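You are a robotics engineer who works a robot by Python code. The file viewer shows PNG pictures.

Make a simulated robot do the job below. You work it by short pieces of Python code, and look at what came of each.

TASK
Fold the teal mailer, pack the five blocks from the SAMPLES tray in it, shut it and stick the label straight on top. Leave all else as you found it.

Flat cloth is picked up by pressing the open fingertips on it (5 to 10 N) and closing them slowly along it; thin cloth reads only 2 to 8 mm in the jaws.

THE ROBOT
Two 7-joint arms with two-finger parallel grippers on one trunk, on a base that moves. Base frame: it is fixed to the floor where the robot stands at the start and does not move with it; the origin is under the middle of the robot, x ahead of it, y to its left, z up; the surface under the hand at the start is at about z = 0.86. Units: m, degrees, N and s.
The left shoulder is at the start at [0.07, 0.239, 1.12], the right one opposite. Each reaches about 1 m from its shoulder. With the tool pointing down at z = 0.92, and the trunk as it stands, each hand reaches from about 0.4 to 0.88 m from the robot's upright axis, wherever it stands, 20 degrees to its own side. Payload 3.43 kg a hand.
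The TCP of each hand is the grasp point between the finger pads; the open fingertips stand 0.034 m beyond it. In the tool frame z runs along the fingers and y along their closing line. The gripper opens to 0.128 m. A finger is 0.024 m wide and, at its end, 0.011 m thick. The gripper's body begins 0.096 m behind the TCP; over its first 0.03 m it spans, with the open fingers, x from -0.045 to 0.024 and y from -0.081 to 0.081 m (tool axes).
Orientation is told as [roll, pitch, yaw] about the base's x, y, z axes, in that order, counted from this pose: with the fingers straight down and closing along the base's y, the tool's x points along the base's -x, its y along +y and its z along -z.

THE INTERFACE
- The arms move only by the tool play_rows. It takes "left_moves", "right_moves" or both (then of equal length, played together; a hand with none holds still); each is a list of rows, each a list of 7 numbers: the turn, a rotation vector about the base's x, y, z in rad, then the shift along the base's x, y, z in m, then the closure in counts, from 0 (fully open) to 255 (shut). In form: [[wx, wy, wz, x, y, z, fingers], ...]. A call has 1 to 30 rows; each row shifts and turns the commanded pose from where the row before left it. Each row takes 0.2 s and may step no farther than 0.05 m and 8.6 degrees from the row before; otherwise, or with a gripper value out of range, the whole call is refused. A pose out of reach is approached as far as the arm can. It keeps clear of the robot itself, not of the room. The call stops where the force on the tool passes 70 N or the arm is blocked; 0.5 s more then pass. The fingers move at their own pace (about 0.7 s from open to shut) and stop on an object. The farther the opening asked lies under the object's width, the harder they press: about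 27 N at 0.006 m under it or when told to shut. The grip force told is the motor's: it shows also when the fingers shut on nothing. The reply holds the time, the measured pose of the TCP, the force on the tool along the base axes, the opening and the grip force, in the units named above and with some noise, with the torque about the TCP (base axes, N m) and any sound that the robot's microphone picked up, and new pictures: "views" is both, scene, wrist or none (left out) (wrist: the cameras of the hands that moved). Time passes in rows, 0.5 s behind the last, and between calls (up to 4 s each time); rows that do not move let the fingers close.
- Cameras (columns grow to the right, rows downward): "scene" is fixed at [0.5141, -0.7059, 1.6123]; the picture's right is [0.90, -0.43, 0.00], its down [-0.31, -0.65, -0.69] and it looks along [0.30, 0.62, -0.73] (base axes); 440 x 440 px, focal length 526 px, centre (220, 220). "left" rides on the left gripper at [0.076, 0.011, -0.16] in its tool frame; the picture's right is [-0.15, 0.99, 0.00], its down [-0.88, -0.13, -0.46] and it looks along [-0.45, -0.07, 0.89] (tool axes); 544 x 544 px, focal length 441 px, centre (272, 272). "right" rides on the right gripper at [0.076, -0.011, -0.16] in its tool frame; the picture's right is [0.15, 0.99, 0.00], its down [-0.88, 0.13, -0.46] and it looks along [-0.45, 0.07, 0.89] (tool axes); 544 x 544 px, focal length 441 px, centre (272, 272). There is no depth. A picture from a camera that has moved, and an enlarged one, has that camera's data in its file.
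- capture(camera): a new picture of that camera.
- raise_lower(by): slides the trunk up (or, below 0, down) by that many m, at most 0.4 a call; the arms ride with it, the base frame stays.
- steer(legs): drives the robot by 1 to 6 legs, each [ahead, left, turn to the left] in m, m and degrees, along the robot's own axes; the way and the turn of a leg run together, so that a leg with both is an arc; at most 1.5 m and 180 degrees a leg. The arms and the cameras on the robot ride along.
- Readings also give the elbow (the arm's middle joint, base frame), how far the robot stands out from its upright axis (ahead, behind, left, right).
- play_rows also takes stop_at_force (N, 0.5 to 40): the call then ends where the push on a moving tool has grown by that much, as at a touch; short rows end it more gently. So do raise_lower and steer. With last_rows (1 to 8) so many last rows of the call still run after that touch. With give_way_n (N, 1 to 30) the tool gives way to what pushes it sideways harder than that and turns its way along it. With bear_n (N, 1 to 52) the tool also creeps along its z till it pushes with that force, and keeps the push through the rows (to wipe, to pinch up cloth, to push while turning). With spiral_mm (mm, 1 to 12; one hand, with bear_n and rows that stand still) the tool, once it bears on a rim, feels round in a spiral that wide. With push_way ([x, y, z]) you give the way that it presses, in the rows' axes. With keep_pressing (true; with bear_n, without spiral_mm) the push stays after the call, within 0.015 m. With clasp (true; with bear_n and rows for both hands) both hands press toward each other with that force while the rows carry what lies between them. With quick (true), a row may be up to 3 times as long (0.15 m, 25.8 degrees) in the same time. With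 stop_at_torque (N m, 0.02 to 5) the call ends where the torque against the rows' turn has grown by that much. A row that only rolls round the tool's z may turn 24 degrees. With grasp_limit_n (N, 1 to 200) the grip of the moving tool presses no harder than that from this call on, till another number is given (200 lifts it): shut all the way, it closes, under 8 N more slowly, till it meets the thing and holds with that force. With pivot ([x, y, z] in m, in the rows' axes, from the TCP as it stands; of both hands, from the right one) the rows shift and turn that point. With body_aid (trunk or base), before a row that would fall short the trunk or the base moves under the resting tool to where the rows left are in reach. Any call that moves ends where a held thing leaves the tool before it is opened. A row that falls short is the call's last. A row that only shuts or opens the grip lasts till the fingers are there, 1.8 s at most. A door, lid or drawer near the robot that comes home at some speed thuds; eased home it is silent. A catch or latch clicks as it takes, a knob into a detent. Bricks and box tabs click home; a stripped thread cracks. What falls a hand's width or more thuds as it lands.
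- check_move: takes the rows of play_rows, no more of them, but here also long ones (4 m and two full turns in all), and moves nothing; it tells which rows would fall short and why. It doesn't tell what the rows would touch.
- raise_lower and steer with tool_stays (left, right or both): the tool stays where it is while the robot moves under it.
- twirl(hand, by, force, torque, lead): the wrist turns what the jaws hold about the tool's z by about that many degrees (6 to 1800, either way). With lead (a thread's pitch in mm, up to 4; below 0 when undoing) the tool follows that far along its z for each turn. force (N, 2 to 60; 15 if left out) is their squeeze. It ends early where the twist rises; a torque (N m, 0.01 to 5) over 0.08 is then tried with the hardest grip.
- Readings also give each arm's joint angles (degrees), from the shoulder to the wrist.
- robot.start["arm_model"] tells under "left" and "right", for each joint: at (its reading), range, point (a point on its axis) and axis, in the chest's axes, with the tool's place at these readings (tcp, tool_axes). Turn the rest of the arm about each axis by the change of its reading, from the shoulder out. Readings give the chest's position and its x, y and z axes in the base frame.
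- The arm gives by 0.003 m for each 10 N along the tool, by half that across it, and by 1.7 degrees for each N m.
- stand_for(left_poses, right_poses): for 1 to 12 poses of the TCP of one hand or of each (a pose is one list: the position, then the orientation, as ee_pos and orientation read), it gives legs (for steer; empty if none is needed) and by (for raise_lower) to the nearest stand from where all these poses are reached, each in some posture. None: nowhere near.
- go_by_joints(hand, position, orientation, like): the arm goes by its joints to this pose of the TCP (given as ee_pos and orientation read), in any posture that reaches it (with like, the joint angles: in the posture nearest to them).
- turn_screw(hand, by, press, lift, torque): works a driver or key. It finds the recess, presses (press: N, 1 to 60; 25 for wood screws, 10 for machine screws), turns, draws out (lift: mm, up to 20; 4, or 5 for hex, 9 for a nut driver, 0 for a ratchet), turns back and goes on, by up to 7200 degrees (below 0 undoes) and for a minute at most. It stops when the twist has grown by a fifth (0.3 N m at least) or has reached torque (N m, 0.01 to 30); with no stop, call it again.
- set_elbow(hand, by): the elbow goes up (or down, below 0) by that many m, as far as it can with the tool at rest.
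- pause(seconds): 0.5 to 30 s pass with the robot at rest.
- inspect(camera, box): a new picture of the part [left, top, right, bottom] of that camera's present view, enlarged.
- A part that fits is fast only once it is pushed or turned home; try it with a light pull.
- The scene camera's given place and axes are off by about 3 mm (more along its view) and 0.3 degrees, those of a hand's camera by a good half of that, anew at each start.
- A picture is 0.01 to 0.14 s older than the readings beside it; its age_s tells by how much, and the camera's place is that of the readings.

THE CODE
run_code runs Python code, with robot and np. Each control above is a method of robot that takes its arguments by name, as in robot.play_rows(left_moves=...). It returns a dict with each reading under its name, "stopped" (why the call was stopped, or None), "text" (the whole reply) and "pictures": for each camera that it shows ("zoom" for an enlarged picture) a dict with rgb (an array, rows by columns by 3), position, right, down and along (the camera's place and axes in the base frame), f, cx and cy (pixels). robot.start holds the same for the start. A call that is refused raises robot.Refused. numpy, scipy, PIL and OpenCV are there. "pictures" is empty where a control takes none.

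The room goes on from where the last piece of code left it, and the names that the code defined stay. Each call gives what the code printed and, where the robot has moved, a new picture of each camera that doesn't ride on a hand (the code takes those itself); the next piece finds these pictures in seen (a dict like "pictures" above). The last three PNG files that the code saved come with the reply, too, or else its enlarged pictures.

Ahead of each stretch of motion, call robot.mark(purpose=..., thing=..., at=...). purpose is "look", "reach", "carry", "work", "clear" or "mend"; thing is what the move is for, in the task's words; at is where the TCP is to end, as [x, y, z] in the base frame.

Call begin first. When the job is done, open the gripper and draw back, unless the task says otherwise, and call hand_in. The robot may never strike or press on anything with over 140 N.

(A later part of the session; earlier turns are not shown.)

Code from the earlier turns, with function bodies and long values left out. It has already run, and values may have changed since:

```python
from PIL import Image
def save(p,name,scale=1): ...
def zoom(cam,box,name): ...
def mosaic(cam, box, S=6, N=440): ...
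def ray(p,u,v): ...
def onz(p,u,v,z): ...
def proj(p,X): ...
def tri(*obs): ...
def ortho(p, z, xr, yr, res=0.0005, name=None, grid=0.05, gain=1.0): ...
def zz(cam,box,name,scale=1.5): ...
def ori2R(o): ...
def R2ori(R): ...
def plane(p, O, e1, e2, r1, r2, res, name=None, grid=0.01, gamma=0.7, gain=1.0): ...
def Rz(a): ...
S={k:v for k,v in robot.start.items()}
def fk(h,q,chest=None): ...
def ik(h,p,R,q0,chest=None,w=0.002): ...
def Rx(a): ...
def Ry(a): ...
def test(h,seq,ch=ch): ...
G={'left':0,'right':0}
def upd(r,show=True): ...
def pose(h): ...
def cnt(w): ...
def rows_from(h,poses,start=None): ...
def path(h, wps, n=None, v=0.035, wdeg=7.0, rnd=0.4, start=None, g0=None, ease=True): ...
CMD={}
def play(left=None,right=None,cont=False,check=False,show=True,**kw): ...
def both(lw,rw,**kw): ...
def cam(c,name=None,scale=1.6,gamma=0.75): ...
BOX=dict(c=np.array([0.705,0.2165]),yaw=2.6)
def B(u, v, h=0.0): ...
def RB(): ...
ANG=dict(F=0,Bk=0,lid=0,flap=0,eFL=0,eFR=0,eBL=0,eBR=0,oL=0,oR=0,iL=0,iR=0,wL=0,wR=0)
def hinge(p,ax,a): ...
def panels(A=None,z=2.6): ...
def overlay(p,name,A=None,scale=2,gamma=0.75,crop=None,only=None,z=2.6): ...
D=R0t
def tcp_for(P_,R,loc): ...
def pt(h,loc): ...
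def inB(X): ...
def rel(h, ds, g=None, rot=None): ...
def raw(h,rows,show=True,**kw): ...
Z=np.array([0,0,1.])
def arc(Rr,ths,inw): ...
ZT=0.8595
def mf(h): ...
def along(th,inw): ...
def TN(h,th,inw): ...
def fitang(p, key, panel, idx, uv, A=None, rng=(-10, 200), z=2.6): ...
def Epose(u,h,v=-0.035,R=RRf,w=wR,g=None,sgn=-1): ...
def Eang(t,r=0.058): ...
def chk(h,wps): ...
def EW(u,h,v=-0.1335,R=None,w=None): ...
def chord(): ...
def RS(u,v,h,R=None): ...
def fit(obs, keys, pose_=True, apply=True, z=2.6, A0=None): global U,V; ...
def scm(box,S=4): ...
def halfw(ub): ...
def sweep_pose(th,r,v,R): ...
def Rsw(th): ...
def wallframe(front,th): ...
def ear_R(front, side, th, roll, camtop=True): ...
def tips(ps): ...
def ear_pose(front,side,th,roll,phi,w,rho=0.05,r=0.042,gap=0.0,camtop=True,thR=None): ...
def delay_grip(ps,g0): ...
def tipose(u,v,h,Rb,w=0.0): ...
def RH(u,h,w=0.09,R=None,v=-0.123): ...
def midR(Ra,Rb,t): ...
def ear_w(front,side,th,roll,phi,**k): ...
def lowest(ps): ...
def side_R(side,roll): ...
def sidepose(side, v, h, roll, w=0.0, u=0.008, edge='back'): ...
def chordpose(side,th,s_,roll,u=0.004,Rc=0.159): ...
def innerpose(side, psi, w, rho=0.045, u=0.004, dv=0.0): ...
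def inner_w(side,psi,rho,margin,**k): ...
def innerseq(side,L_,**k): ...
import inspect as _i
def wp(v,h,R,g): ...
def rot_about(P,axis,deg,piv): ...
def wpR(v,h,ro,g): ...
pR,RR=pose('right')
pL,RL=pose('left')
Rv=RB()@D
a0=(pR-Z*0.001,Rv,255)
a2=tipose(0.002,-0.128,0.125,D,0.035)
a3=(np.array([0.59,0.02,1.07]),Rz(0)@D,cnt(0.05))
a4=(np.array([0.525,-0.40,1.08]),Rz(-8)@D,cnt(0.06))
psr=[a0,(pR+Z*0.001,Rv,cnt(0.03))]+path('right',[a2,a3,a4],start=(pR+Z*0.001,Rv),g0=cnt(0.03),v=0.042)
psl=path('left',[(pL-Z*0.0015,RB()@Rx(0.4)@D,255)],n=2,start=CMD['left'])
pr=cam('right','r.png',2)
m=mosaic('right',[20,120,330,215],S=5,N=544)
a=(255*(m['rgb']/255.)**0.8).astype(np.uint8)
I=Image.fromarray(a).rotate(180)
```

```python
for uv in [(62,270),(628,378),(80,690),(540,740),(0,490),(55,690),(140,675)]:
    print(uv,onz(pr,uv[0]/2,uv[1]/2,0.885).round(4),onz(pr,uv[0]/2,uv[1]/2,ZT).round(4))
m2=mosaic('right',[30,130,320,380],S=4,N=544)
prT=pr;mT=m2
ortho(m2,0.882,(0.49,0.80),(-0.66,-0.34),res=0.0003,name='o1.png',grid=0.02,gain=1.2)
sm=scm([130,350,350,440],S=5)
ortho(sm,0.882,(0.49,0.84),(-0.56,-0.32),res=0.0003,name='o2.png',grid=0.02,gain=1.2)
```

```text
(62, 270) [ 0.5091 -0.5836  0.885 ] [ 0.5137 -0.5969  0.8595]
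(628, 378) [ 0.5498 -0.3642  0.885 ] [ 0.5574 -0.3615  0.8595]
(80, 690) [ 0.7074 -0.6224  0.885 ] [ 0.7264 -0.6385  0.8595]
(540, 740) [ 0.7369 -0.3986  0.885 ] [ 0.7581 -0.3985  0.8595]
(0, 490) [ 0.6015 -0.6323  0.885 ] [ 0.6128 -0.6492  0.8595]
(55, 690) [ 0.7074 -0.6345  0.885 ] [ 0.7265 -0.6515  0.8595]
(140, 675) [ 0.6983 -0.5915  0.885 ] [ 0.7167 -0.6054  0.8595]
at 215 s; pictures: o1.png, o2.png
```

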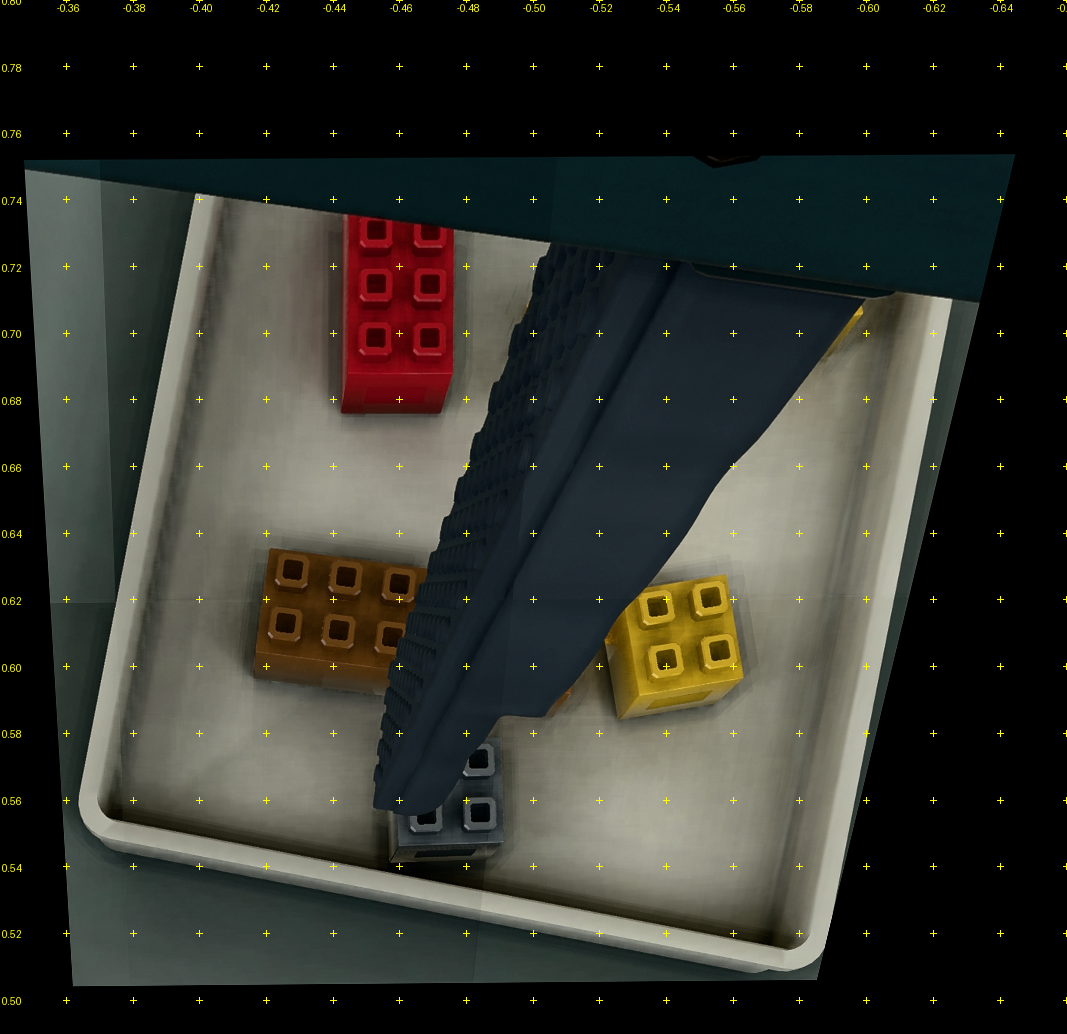

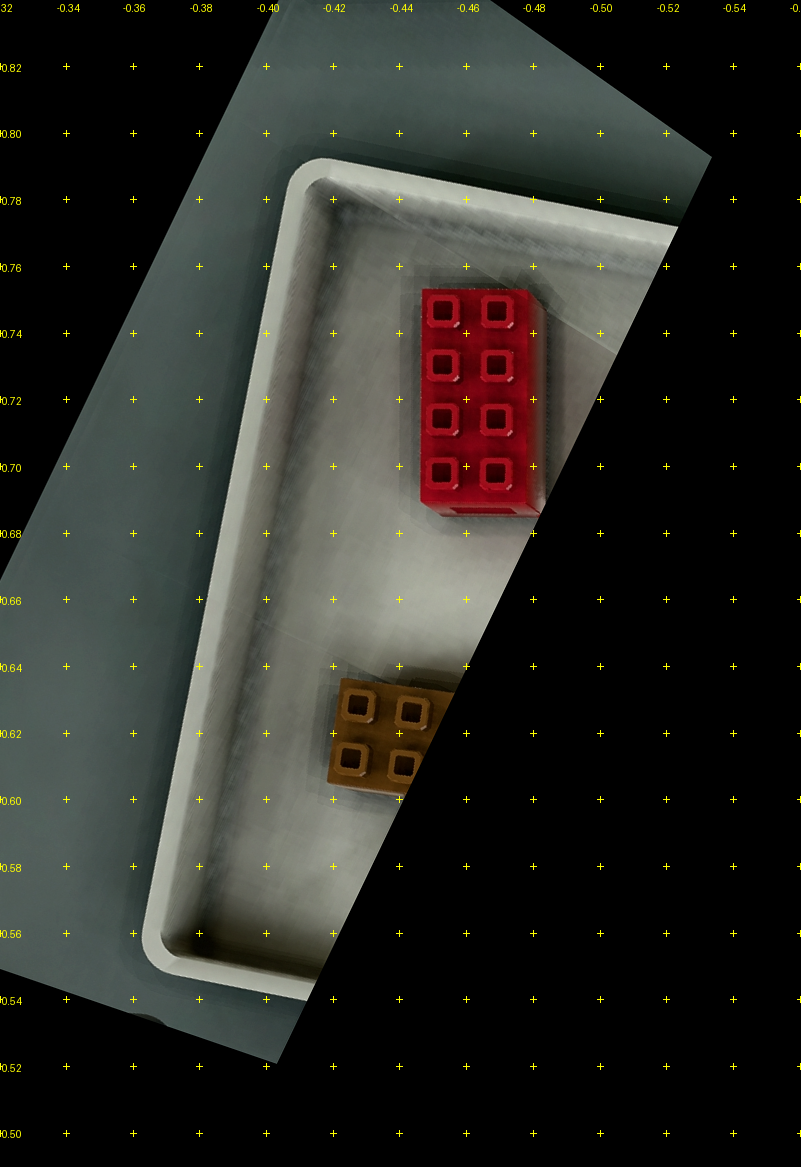

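```python
def lidframe(beta,thb=None):
    thb=np.radians(ANG['Bk'] if thb is None else thb);b=np.radians(beta)
    H=np.array([0.0795+0.0775*np.cos(thb),0,0.0013+0.0775*np.sin(thb)])
    return H,np.array([-np.sin(b),0,np.cos(b)]),np.array([-np.cos(b),0,-np.sin(b)])
def wingpose(side,beta,phi,w,sig=25,aa=0.106,bb=0.046,back=0.0,camout=None,thb=None,dm=0.0):
    H,a,n=lidframe(beta,thb);o=np.array([0,side,0.]);f=np.radians(phi);s_=np.radians(sig)
    b=o*np.cos(f)+n*np.sin(f);m=n*np.cos(f)-o*np.sin(f)
    camout=(side==1) if camout is None else camout
    z=-(a*np.cos(s_)+b*np.sin(s_));x=(b*np.cos(s_)-a*np.sin(s_))*(1 if camout else -1);R=RB()@np.stack([x,np.cross(z,x),z],1)
    C=H+o*0.115+a*aa+b*bb-z*back+m*dm
    return (tcp_for(B(*C),R,[0,0,0.034]),R,cnt(w))
# present box pose from the left hand's hold
pL,RL=pose('left');print(inB(pL))
old=dict(c=BOX['c'].copy(),yaw=BOX['yaw'])
BOX['c']=np.array([0.72,0.23]);BOX['yaw']=0.0;U=RB()[:,0];V=RB()[:,1]
l1=(np.array([0.7255,0.351,pL[2]+0.0008]),Rx(0.3)@D,255)
CMD['left']=(pL-Z*0.0003*7.7,CMD['left'][1])
psl=path('left',[(pL+Z*0.0008,CMD['left'][1],255)],n=1,start=CMD['left'])
psl+=path('left',[l1],start=psl[-1][:2],g0=255,v=0.028)
psl+=[l1,(l1[0],l1[1],cnt(0.03))]
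lw=wingpose(1,-5.6,0,0.04,back=0.09)
psl+=path('left',[tipose(0.005,0.122,0.115,D,0.032),tipose(0.01,0.205,0.215,Rx(-12)@Rz(-40)@D,0.04),lw],start=l1[:2],g0=cnt(0.03),v=0.035,wdeg=8)
h1=(np.array([0.685,-0.462,1.015]),D,cnt(0.06))
psr=path('right',[h1],start=CMD['right'],v=0.035)
print(len(psl),len(psr),R2ori(lw[1]),lw[0])
r=play(left=psl,right=psr,cont=True,check=True)
test('left',[(i,p[0],p[1]) for i,p in enumerate(psl) if i%4==3 or i==len(psl)-1]+[((be,ph),)+wingpose(1,be,ph,0)[:2] for be,ph in[(-5.6,0),(-5.6,45),(-5.6,95),(15,95),(35,95),(55,95)]])
```

```text
[0.00563742 0.11669861 0.0407    ]
26 7 [ -6.17465155 -24.87255424 -87.39462992] [0.82836994 0.44340466 1.15527034]
CHECK 26 rows: right hand would fall short: row 6, 7 (row 6: joint 7 at its end (1 is at the shoulder); short by 0.006 m and 0.0 degrees; another posture of the arm reaches the last pose; with body_aid the robot looks for a place from which the rows are in reach)
left 3 [  79.   43.  -72.  109.   86. -103.   67.] err 0.000 0.0 elbow [0.49 0.68 1.07]
left 7 [  81.   33.  -74.   95.   83. -102.   60.] err 0.000 0.0 elbow [0.53 0.62 1.07]
left 11 [  85.   33.  -72.   94.   87. -106.   60.] err 0.000 0.0 elbow [0.53 0.62 1.1 ]
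left 15 [  92.   37.  -65.   90.   95. -111.   34.] err 0.000 0.0 elbow [0.52 0.65 1.14]
left 19 [  94.   38.  -59.   77.   98. -113.   -6.] err 0.000 0.0 elbow [0.51 0.65 1.16]
left 23 [  99.   29.  -60.   50.   98. -115.  -51.] err 0.000 0.0 elbow [0.54 0.59 1.2 ]
left 25 [ 103.   26.  -66.   37.  101. -115.  -66.] err 0.000 0.0 elbow [0.54 0.57 1.22]
left (-5.6, 0) [  93.   30.  -65.   55.  103. -107.  -56.] err 0.000 0.0 elbow [0.54 0.6  1.16]
left (-5.6, 45) [ 92.  40. -64.  88.  93. -96.   5.] err 0.000 0.0 elbow [0.51 0.66 1.15]
left (-5.6, 95) [  95.   31.  -69.   97.   79. -106.   66.] err 0.000 0.0 elbow [0.54 0.61 1.17]
left (15, 95) [  90.   38.  -70.  124.   60. -103.   81.] err 0.000 0.0 elbow [0.51 0.65 1.13]
left (35, 95) [  82.   41.  -78.  141.   31. -105.   92.] err 0.000 0.0 elbow [0.5  0.66 1.08]
left (55, 95) [  74.   40.  -99.  144.  -12. -108.   98.] err 0.007 1.0 elbow [0.49 0.66 1.02]
at 215 s; pictures: scene
```

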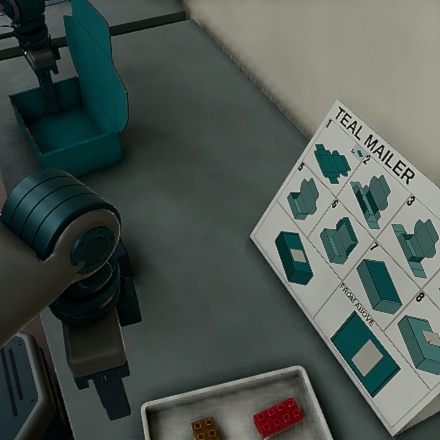

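```python
am=robot.start['arm_model']['right']
print([ (j['range']) for j in am['joints']] if 'joints' in am else am.keys())
for nm,p,yw in [('red',(0.7215,-0.4615,0.901),0),('red',(0.7215,-0.4615,0.901),-180),('brown',(0.615,-0.468,0.901),-96),('grey',(0.563,-0.475,0.901),0),('ylong',(0.71,-0.55,0.901),-90),('y2',(0.61,-0.544,0.901),-80)]:
    print(nm,yw,end=': ');chk('right',[((p[0],p[1],1.0),Rz(yw/2)@D),(p,Rz(yw)@D)])
```

```text
dict_keys(['at', 'range', 'point', 'axis', 'slides', 'tcp', 'tool_axes'])
red 0: right hand would fall short: row 1, 2 (row 1: joint 7 at its end (1 is at the shoulder); short by 0.032 m and 1.0 degrees; another posture of the arm reaches the last pose; with body_aid the robot looks for a place from which the rows are in reach)
red -180: every row is in reach
brown -96: every row is in reach
grey 0: every row is in reach
ylong -90: every row is in reach
y2 -80: every row is in reach
at 215 s; pictures: scene
```

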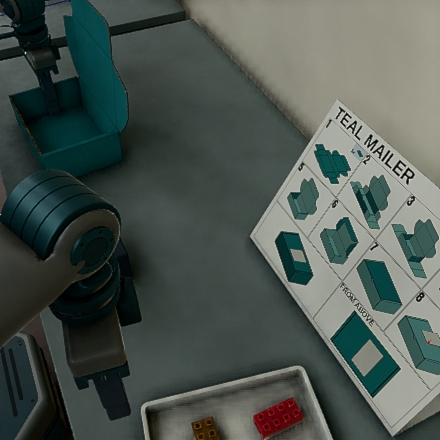

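```python
lw=wingpose(1,-5.6,0,0.04,back=0.075)
psl=psl[:[i for i,p in enumerate(psl) if p[2]<255][0]+1]
psl+=path('left',[tipose(0.005,0.122,0.115,D,0.032),tipose(0.01,0.205,0.215,Rx(-12)@Rz(-40)@D,0.04),lw],start=l1[:2],g0=cnt(0.03),v=0.038,wdeg=8)
h1=(np.array([0.615,-0.462,1.0]),Rz(-96)@D,cnt(0.052))
psr=path('right',[h1],start=CMD['right'],v=0.03,wdeg=6)
r=play(left=psl,right=psr,cont=True,check=True)
if 'every row' in r['text']:
    robot.mark(purpose='reach',thing='brown block in the SAMPLES tray (the left hand draws the mailer nearer and lets go)',at=h1[0].round(3).tolist())
    r=play(left=psl,right=psr,cont=True)
    pr=cam('right','r.png',2);pl=cam('left','l.png');ps_=cam('scene');overlay(ps_,'s.png',scale=3,crop=(0,0,260,260))
```

```text
CHECK 26 rows: every row is in reach
t 221.3 stopped: None | left joints allow a turn about the tool's z of: [110.0, -230.0] / right joints allow a turn about the tool's z of: [240.0, -90.0]
  L [0.8253, 0.4392, 1.1426] [-6.7, -24.6, -87.2] F [-0.1, 0.3, 0.2] M [0.01, 0.0, 0.01] w 0.0397 g 0.1 elb [0.53, 0.62, 1.24] q [88, 33, -60, 57, 98, -107, -60]
  R [0.613, -0.4619, 0.9946] [0.5, 0.2, -95.9] F [0.5, -0.4, -0.1] M [-0.02, -0.01, 0.0] w 0.0519 g 0.0 elb [0.27, -0.48, 1.27] q [111, 79, -116, 90, -86, 84, -74]
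at 221 s; pictures: scene, r.png, l.png, s.png
```

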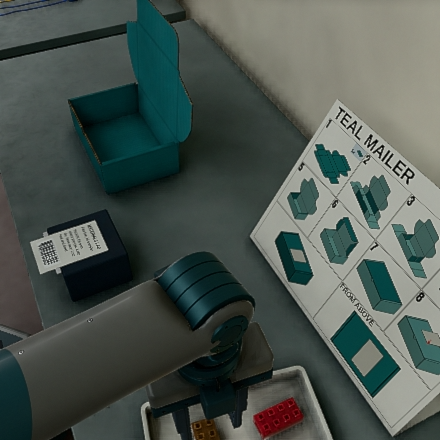

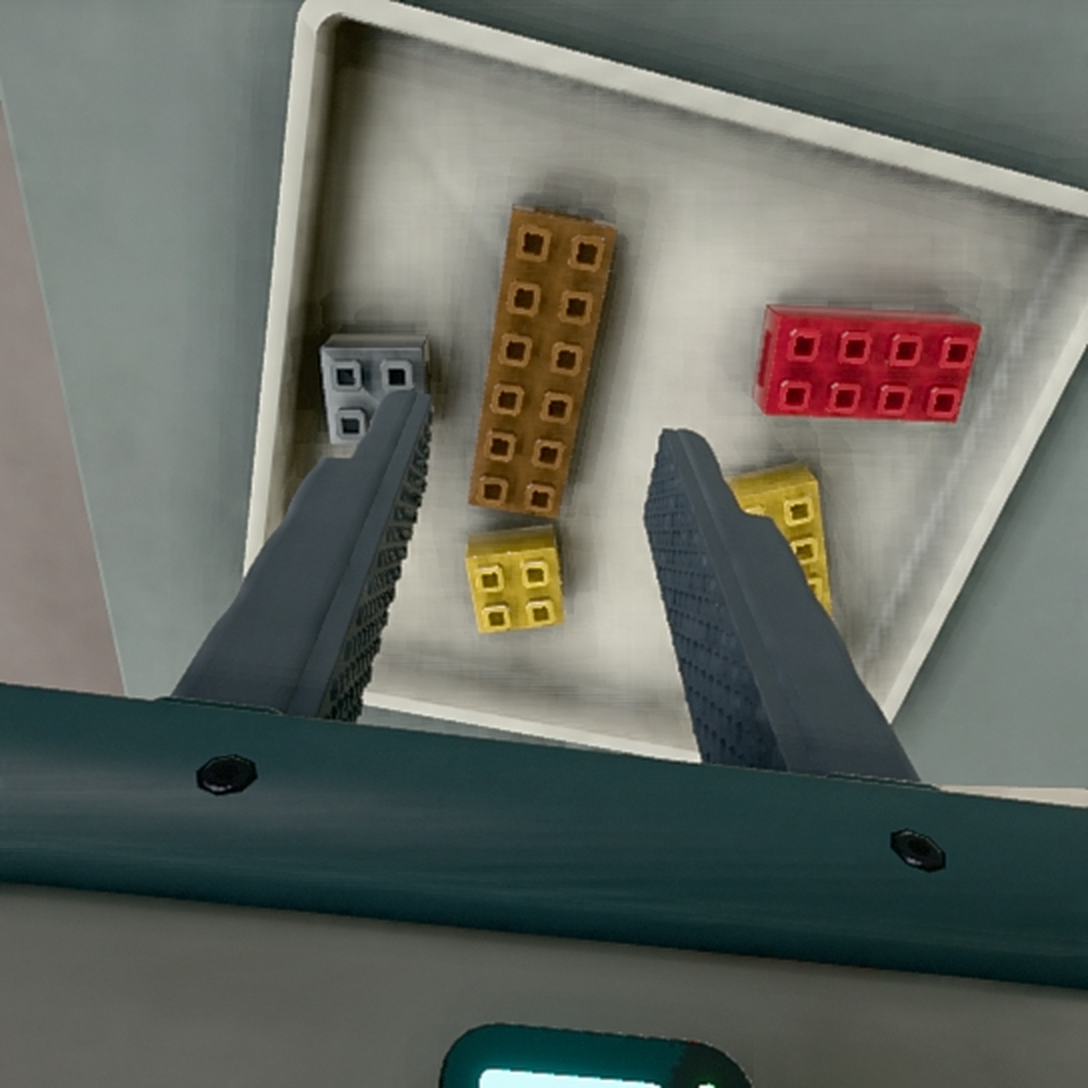

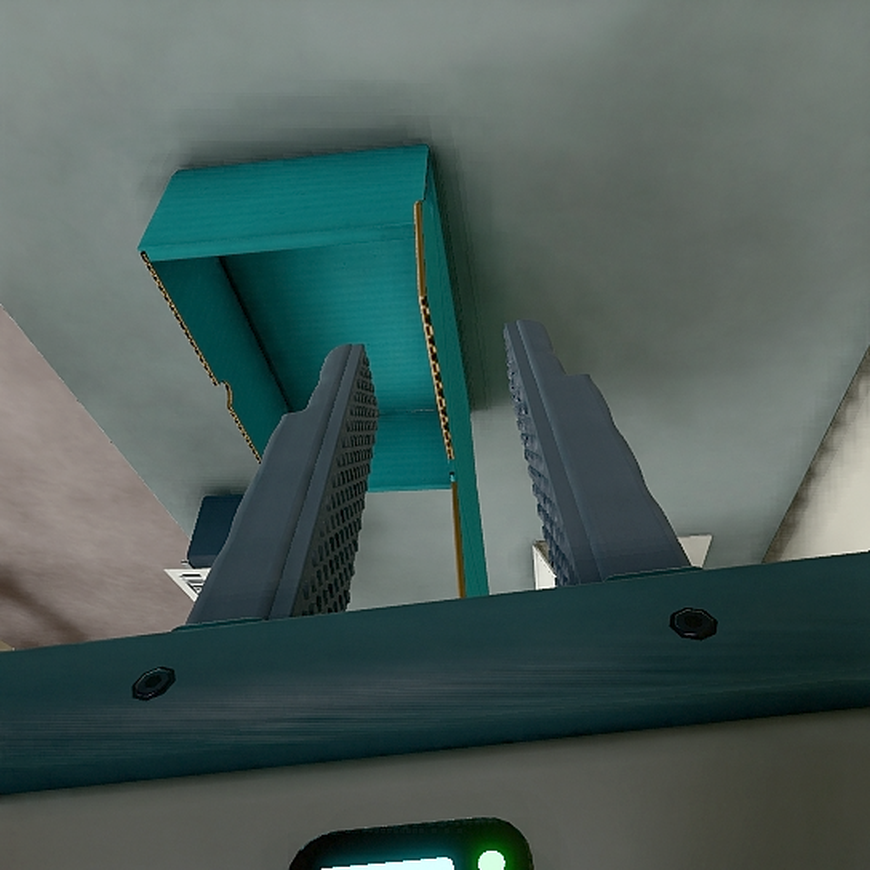

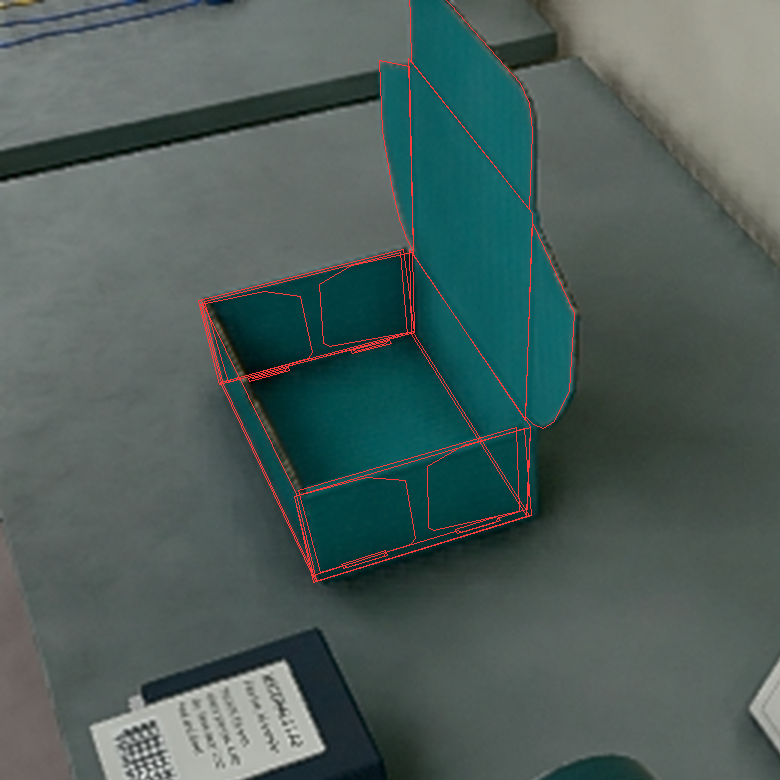

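```python
mB=mosaic('right',[130,80,500,380],S=3,N=544)
ortho(mB,0.8865,(0.52,0.79),(-0.63,-0.39),res=0.00025,name='o1.png',grid=0.02,gain=1.2)
print(CMD['right'][0],pose('right')[0])
```

```text
[ 0.615 -0.462  1.   ] [ 0.613  -0.4619  0.9946]
at 221 s; pictures: o1.png
```

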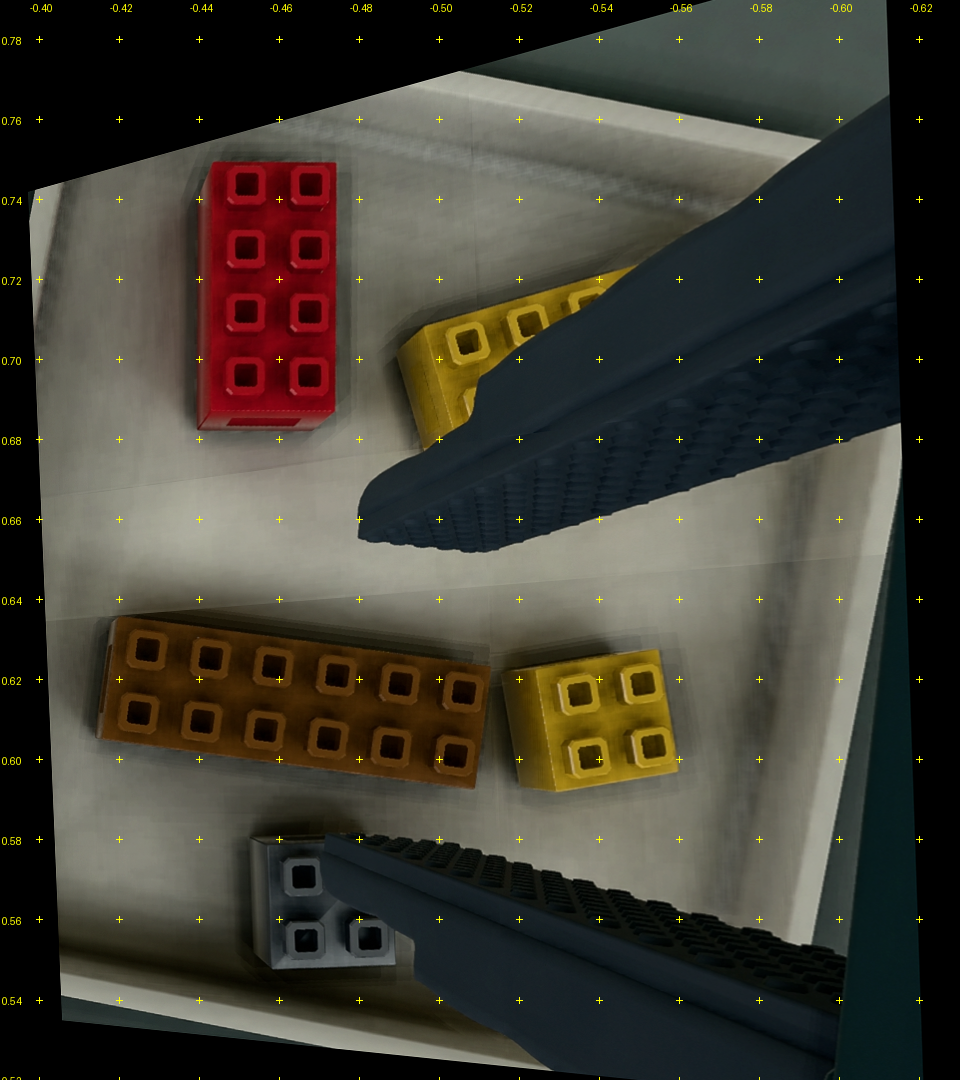

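```python
ZG=0.9015;ZP=0.9012
def grab(thing,p,yaw,via=None,w=0.05,cont=True):
    R=Rz(yaw)@D;tgt=np.r_[p,ZG]
    st=CMD['right'] if cont else pose('right')
    ps=path('right',(via or [])+[(np.r_[p,0.955],R,cnt(w)),(tgt,R,cnt(w))],start=st,v=0.045 if via else 0.025,wdeg=8)
    ps+=[(tgt,R,cnt(w)),(tgt,R,255)]
    r=play(right=ps,cont=cont,check=True)
    if 'every row' not in r['text']: return None
    robot.mark(purpose='reach',thing=thing,at=tgt.round(3).tolist())
    r=play(right=ps,cont=cont);return r
def place(thing,u,v,yaw=0,wrel=0.044,dz=0.0):
    p0,Ra=CMD['right'];R=RB()@Rz(yaw)@D;tgt=B(u,v,0);tgt[2]=ZP+dz
    top=np.r_[tgt[:2],1.02]
    wps=[(np.r_[p0[:2],1.0],Ra,255),(np.array([0.67,0.02,1.035]),midR(Ra,R,0.8),255),(top,R,255),(tgt,R,255)]
    ps=path('right',wps,start=CMD['right'],v=0.047,wdeg=8.2)
    ps+=[(tgt,R,255),(tgt,R,cnt(wrel))]
    r=play(right=ps,cont=True,check=True)
    if 'every row' not in r['text']: return None
    robot.mark(purpose='carry',thing=thing,at=tgt.round(3).tolist())
    return play(right=ps,cont=True)
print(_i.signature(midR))
r=grab('brown block from the SAMPLES tray',(0.6196,-0.4404),-97.5,cont=False)
pr=cam('right','r.png')
```

```text
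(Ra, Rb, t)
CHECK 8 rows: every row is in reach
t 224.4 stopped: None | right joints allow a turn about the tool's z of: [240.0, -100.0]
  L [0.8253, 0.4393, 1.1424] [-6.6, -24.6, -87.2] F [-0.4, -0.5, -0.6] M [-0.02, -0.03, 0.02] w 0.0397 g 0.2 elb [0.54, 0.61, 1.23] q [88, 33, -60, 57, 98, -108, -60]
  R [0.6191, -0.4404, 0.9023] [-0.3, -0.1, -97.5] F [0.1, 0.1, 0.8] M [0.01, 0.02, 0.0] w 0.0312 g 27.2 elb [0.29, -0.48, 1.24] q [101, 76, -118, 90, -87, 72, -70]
at 224 s; pictures: scene, r.png
```

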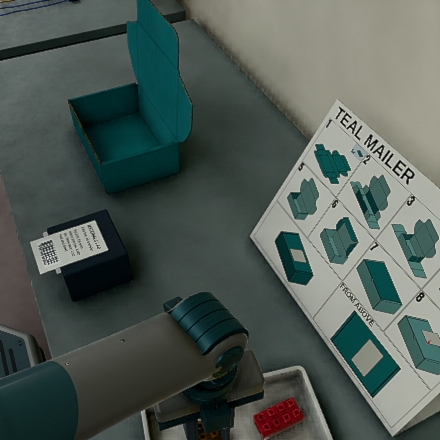

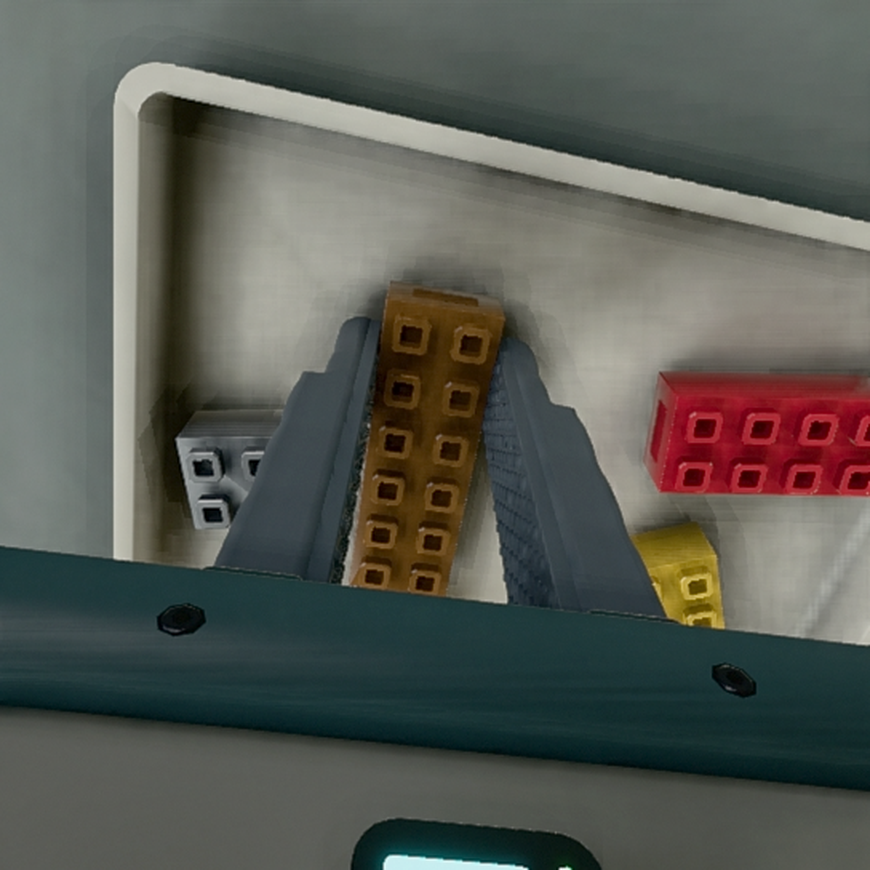

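```python
r=place('brown block into the teal mailer',-0.011,0.078)
pr=cam('right');overlay(pr,'r.png',scale=1.6,only=['base','F','Bk','oL','iL','lid'])
```

```text
CHECK 24 rows: every row is in reach
t 230.4 stopped: None | right joints allow a turn about the tool's z of: [290.0, -60.0]
  L [0.8267, 0.4422, 1.1412] [-6.6, -24.7, -87.2] F [-0.3, 1.0, 0.1] M [0.04, 0.01, 0.0] w 0.0397 g 0.0 elb [0.53, 0.61, 1.23] q [88, 33, -60, 57, 98, -108, -59]
  R [0.7089, 0.3082, 0.9005] [0.0, -0.3, 0.0] F [0.3, 0.0, -0.3] M [0.03, 0.0, -0.02] w 0.0442 g 0.1 elb [0.58, 0.0, 1.23] q [91, -5, -107, 70, -83, 74, -105]
at 230 s; pictures: scene, r.png
```

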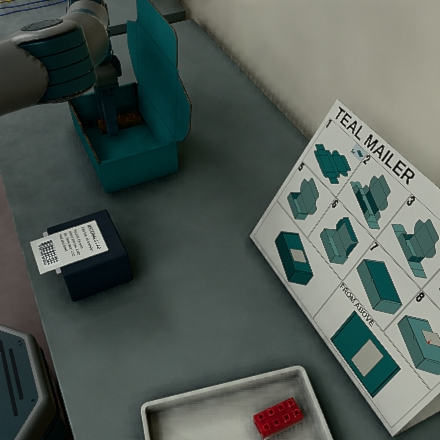

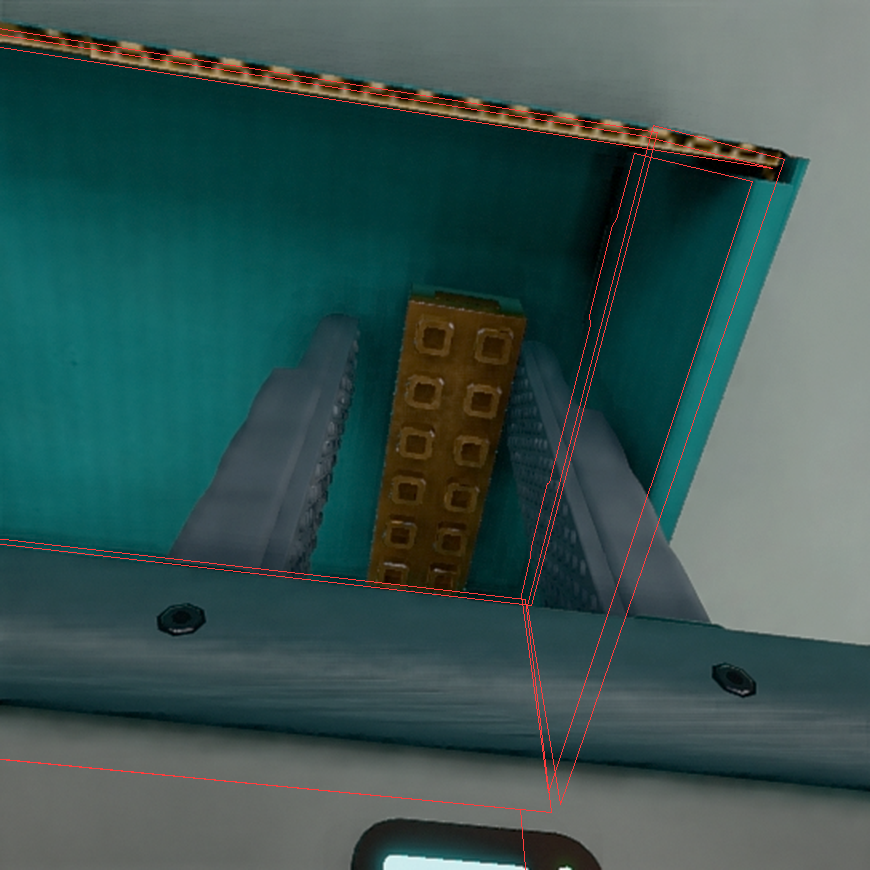

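```python
BOX['c']=np.array([0.7205,0.2335])
def back_via(p,yaw,w=0.05):
    p0,Ra=CMD['right'];R=Rz(yaw)@D
    return [(np.r_[p0[:2],1.015],Ra,G['right']),(np.array([0.67,0.02,1.03]),midR(Ra,R,0.2),cnt(w)),(np.r_[p,1.0],R,cnt(w))]
def grab2(thing,p,yaw,w=0.05):
    R=Rz(yaw)@D;tgt=np.r_[p,ZG]
    ps=path('right',back_via(p,yaw,w)+[(tgt,R,cnt(w))],start=CMD['right'],v=0.047,wdeg=8.2)
    ps+=[(tgt,R,cnt(w)),(tgt,R,cnt(w)),(tgt,R,255)]
    r=play(right=ps,cont=True,check=True)
    if 'every row' not in r['text']: return None
    robot.mark(purpose='reach',thing=thing,at=tgt.round(3).tolist())
    return play(right=ps,cont=True)
def place(thing,u,v,yaw=0,wrel=0.046,dz=-0.0005):
    p0,Ra=CMD['right'];R=RB()@Rz(yaw)@D;tgt=B(u,v,0);tgt[2]=ZP+dz
    top=np.r_[tgt[:2],1.02]
    wps=[(np.r_[p0[:2],1.0],Ra,255),(np.array([0.67,0.02,1.035]),midR(Ra,R,0.8),255),(top,R,255),(tgt,R,255)]
    ps=path('right',wps,start=CMD['right'],v=0.047,wdeg=8.2)
    ps+=[(tgt,R,255),(tgt,R,255),(tgt,R,cnt(wrel))]
    r=play(right=ps,cont=True,check=True)
    if 'every row' not in r['text']: return None
    robot.mark(purpose='carry',thing=thing,at=tgt.round(3).tolist())
    return play(right=ps,cont=True)
pY=np.array([0.710,-0.5484])-0.022*np.array([0.282,-0.959])
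r=grab2('long yellow block from the SAMPLES tray',pY,-73.6)
pr=cam('right','r.png')
```

```text
CHECK 27 rows: every row is in reach
t 237.4 stopped: None | right joints allow a turn about the tool's z of: [290.0, -50.0]
  L [0.825, 0.4397, 1.141] [-6.7, -24.5, -87.2] F [0.0, -0.5, -0.2] M [0.0, 0.0, 0.0] w 0.0397 g 0.1 elb [0.54, 0.62, 1.24] q [88, 33, -60, 57, 98, -108, -60]
  R [0.7052, -0.5271, 0.9049] [-0.3, 0.1, -73.6] F [0.2, -1.3, 0.5] M [0.02, 0.01, 0.0] w 0.0311 g 27.2 elb [0.39, -0.44, 1.23] q [93, 62, -114, 54, -76, 74, -117]
at 237 s; pictures: scene, r.png
```

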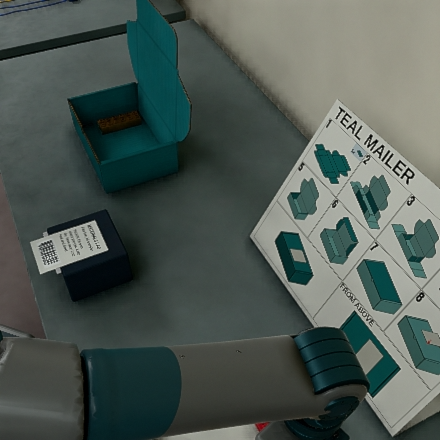

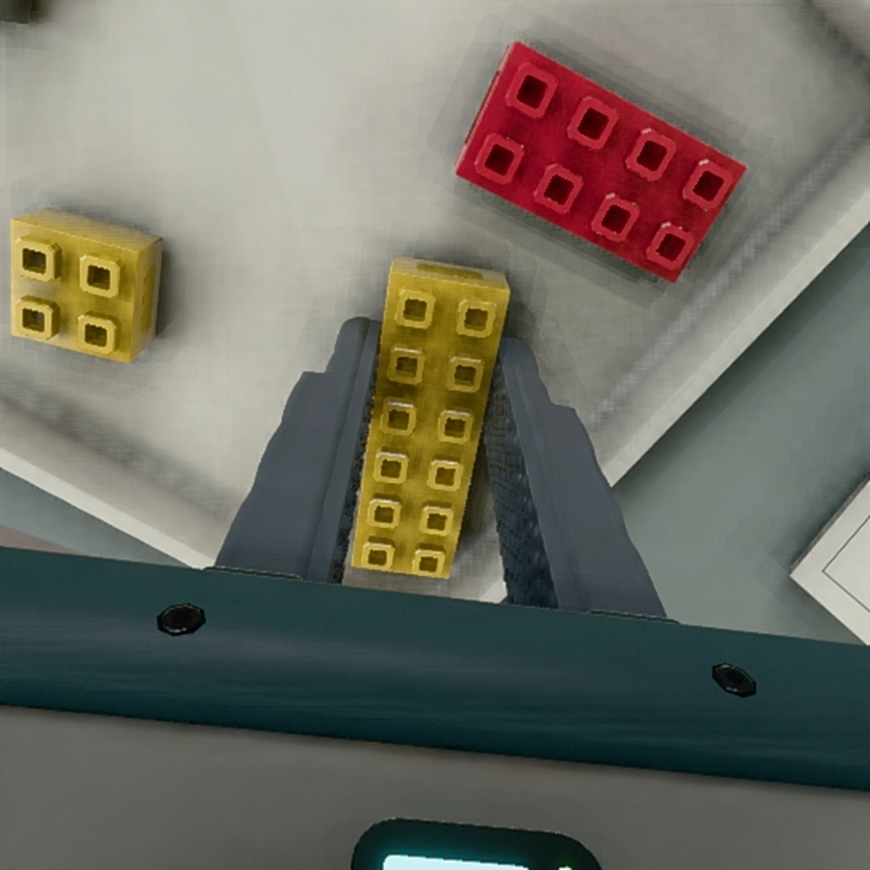

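```python
r=place('long yellow block into the teal mailer',-0.008,0.022,dz=S['right_ee_pos'][2]-0.0005-ZP)
pr=cam('right','r.png')
for yw in (0,-180,-90):
    print(yw,end=' ');chk('right',[((0.71,0.25,1.02),D),((0.67,0.02,1.03),Rz(yw*0.2)@D),((0.7215,-0.4605,1.0),Rz(yw)@D),((0.7215,-0.4605,0.9015),Rz(yw)@D)])
```

```text
CHECK 26 rows: every row is in reach
t 243.7 stopped: None | right joints allow a turn about the tool's z of: [290.0, -60.0]
  L [0.8249, 0.4427, 1.1413] [-6.5, -24.7, -87.1] F [-0.2, 0.2, 0.1] M [0.02, -0.01, 0.02] w 0.0397 g 0.0 elb [0.54, 0.62, 1.24] q [88, 33, -60, 57, 98, -108, -59]
  R [0.7114, 0.2529, 0.9056] [-0.3, -0.2, -0.1] F [0.1, -0.4, -0.4] M [0.01, -0.01, 0.03] w 0.0458 g 0.1 elb [0.59, -0.05, 1.24] q [92, 1, -108, 78, -84, 73, -105]
0 right hand would fall short: row 3, 4 (row 3: joint 7 at its end (1 is at the shoulder); short by 0.03 m and 0.0 degrees; another posture of the arm reaches the last pose; with body_aid the robot looks for a place from which the rows are in reach)
-180 every row is in reach
-90 every row is in reach
at 244 s; pictures: scene, r.png
```

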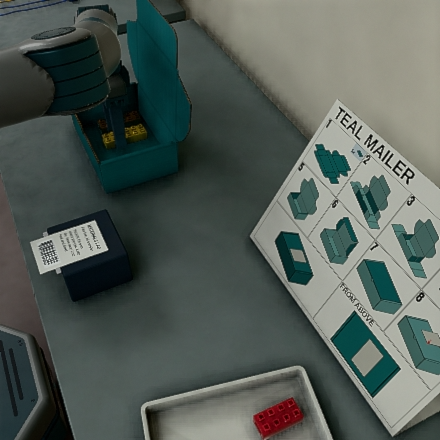

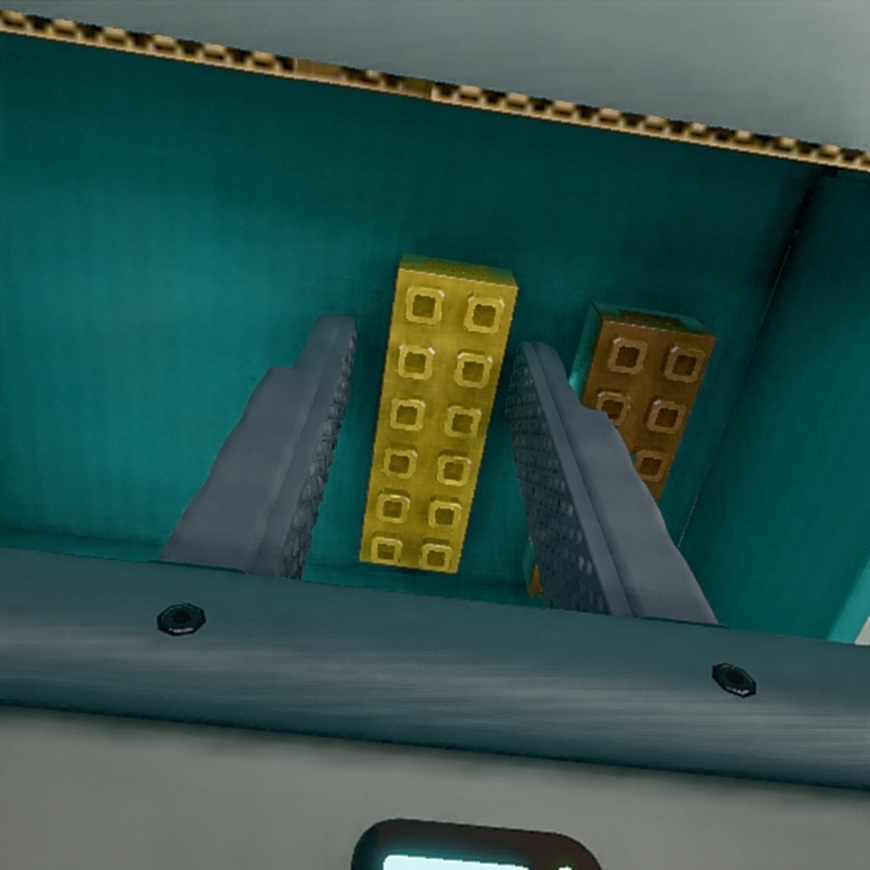

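```python
p=np.array([0.7215,-0.4605]);R=Rz(-180)@D;tgt=np.r_[p,ZG-0.001];w=0.052
p0,Ra=CMD['right']
wps=[(np.r_[p0[:2],1.015],Ra,G['right']),(np.array([0.665,0.02,1.03]),Rz(-50)@D,cnt(w)),(np.array([0.685,-0.22,1.02]),Rz(-112)@D,cnt(w)),(np.r_[p,0.99],Rz(-174)@D,cnt(w)),(np.r_[p,0.94],R,cnt(w)),(tgt,R,cnt(w))]
ps=path('right',wps,start=CMD['right'],v=0.047,wdeg=8.4)
print(len(ps))
ps+=[(tgt,R,cnt(w))]*max(0,min(2,29-len(ps)))+[(tgt,R,255)]
r=play(right=ps,cont=True,check=True)
if 'every row' in r['text']:
    robot.mark(purpose='reach',thing='red block from the SAMPLES tray',at=tgt.round(3).tolist())
    r=play(right=ps,cont=True);pr=cam('right','r.png')
```

```text
26
CHECK 29 rows: every row is in reach
t 250.6 stopped: None | right joints allow a turn about the tool's z of: [170.0, -170.0]
  L [0.8244, 0.4396, 1.1405] [-6.7, -24.6, -87.2] F [-0.9, -0.2, 0.2] M [0.0, 0.0, 0.0] w 0.0397 g 0.1 elb [0.54, 0.62, 1.23] q [88, 33, -60, 57, 98, -108, -59]
  R [0.7216, -0.4599, 0.9028] [-0.5, -0.1, 179.9] F [0.1, 0.1, -0.1] M [-0.02, 0.03, 0.0] w 0.0308 g 27.2 elb [0.4, -0.43, 1.25] q [100, 60, -124, 64, -74, 70, 0]
at 251 s; pictures: scene, r.png
```

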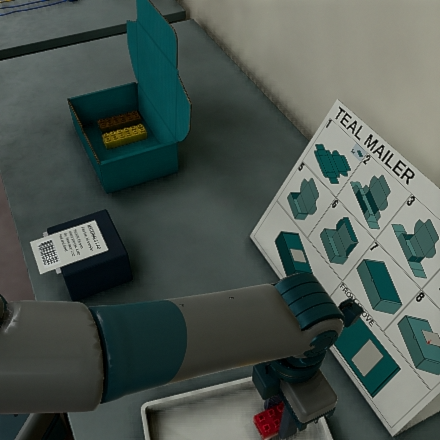

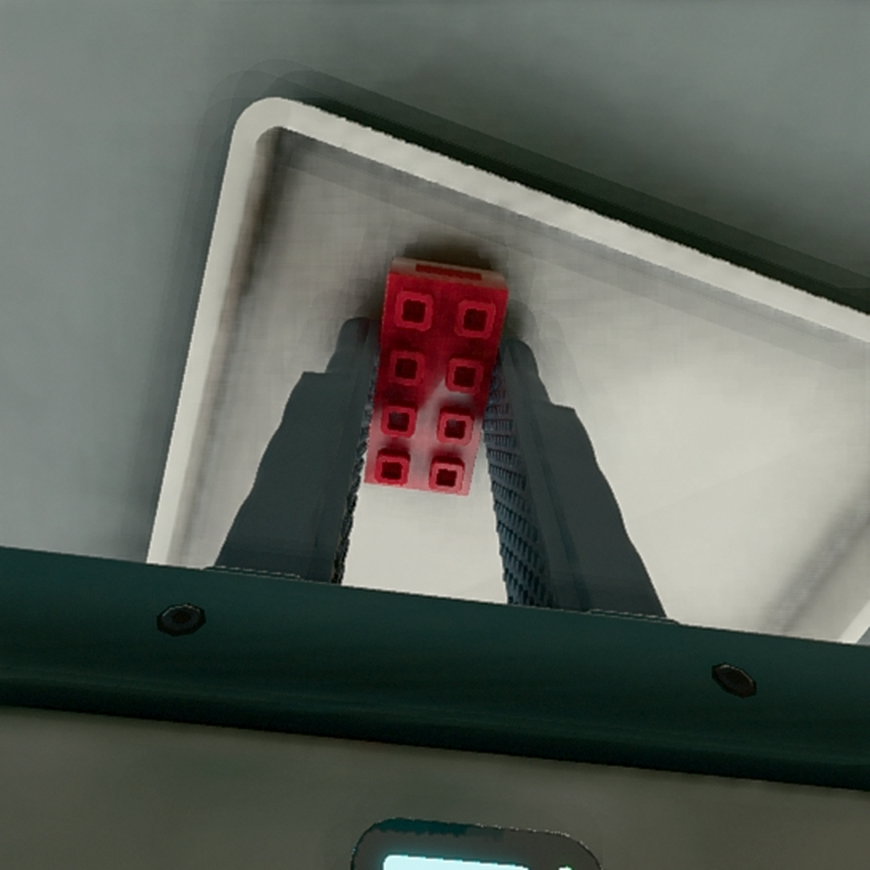

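```python
r=place('red block into the teal mailer',-0.022,-0.050,yaw=-90,dz=S['right_ee_pos'][2]-0.0012-ZP)
pr=cam('right','r.png')
```

```text
CHECK 23 rows: every row is in reach
t 256.2 stopped: None | right joints allow a turn about the tool's z of: [190.0, -150.0]
  L [0.8251, 0.4423, 1.1406] [-6.6, -24.7, -87.1] F [-1.0, -0.1, 0.2] M [-0.01, 0.02, 0.0] w 0.0397 g 0.0 elb [0.53, 0.62, 1.23] q [88, 33, -60, 57, 98, -108, -59]
  R [0.6988, 0.1828, 0.9046] [-0.4, -0.5, -90.1] F [-0.4, -0.2, -0.7] M [0.02, 0.01, -0.01] w 0.0462 g 0.0 elb [0.59, -0.11, 1.26] q [96, 10, -113, 88, -83, 69, -14]
at 256 s; pictures: scene, r.png
```

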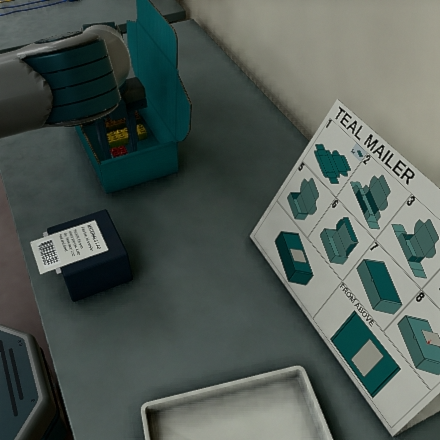

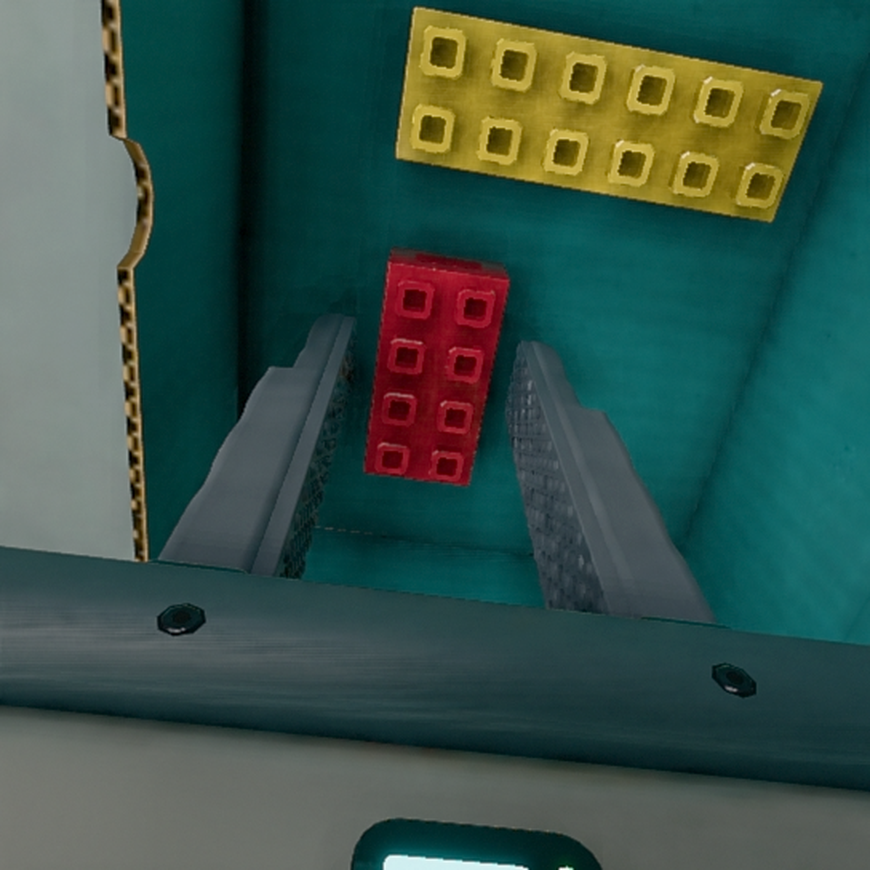

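```python
def grab3(thing,tip,R,w=0.05):
    tgt=tcp_for(np.array(tip),R,[0,0,0.034]);p0,Ra=CMD['right']
    wps=[(np.r_[p0[:2],1.015],Ra,G['right']),(np.array([0.67,0.02,1.03]),midR(Ra,R,0.2),cnt(w)),(np.r_[tgt[:2],1.0],R,cnt(w)),(tgt,R,cnt(w))]
    ps=path('right',wps,start=CMD['right'],v=0.047,wdeg=8.2)
    ps+=[(tgt,R,cnt(w)),(tgt,R,cnt(w)),(tgt,R,255)]
    r=play(right=ps,cont=True,check=True)
    if 'every row' not in r['text']: return None
    robot.mark(purpose='reach',thing=thing,at=tgt.round(3).tolist())
    return play(right=ps,cont=True)
def place3(thing,tip,R,wrel=0.044,lean=0.0):
    p0,Ra=CMD['right'];tgt=tcp_for(np.array(tip),R,[0,0,0.034]);top=np.array([tgt[0]-lean,tgt[1],1.02])
    wps=[(np.r_[p0[:2],1.0],Ra,255),(np.array([0.67,0.02,1.035]),midR(Ra,R,0.85),255),(top,R,255),(tgt,R,255)]
    ps=path('right',wps,start=CMD['right'],v=0.047,wdeg=8.2,rnd=0.3)
    ps+=[(tgt,R,255),(tgt,R,255),(tgt,R,cnt(wrel))]
    r=play(right=ps,cont=True,check=True)
    if 'every row' not in r['text']: return None
    robot.mark(purpose='carry',thing=thing,at=tgt.round(3).tolist())
    return play(right=ps,cont=True)
Ry8=Ry(-8)@D
d=Rz(-80.3)[:,0]
r=grab3('small yellow block from the SAMPLES tray',np.array([0.612,-0.5447,0.8665])-0.004*d,Rz(-80.3)@Ry8)
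pr=cam('right','r.png');print(pt('right',[0,0,0.034]))
```

```text
CHECK 24 rows: every row is in reach
t 262.3 stopped: None | right joints allow a turn about the tool's z of: [260.0, -70.0]
  L [0.8248, 0.4403, 1.1405] [-6.6, -24.6, -87.2] F [-0.4, 0.8, 0.3] M [0.0, 0.01, 0.01] w 0.0397 g 0.0 elb [0.54, 0.62, 1.23] q [88, 33, -60, 57, 98, -108, -60]
  R [0.6108, -0.5349, 0.9037] [-0.4, -8.1, -80.4] F [0.3, -0.3, -0.3] M [0.02, 0.01, 0.0] w 0.0308 g 27.1 elb [0.28, -0.48, 1.24] q [104, 78, -123, 82, -93, 71, -94]
[ 0.61136487 -0.53966302  0.87004002]
at 262 s; pictures: scene, r.png
```

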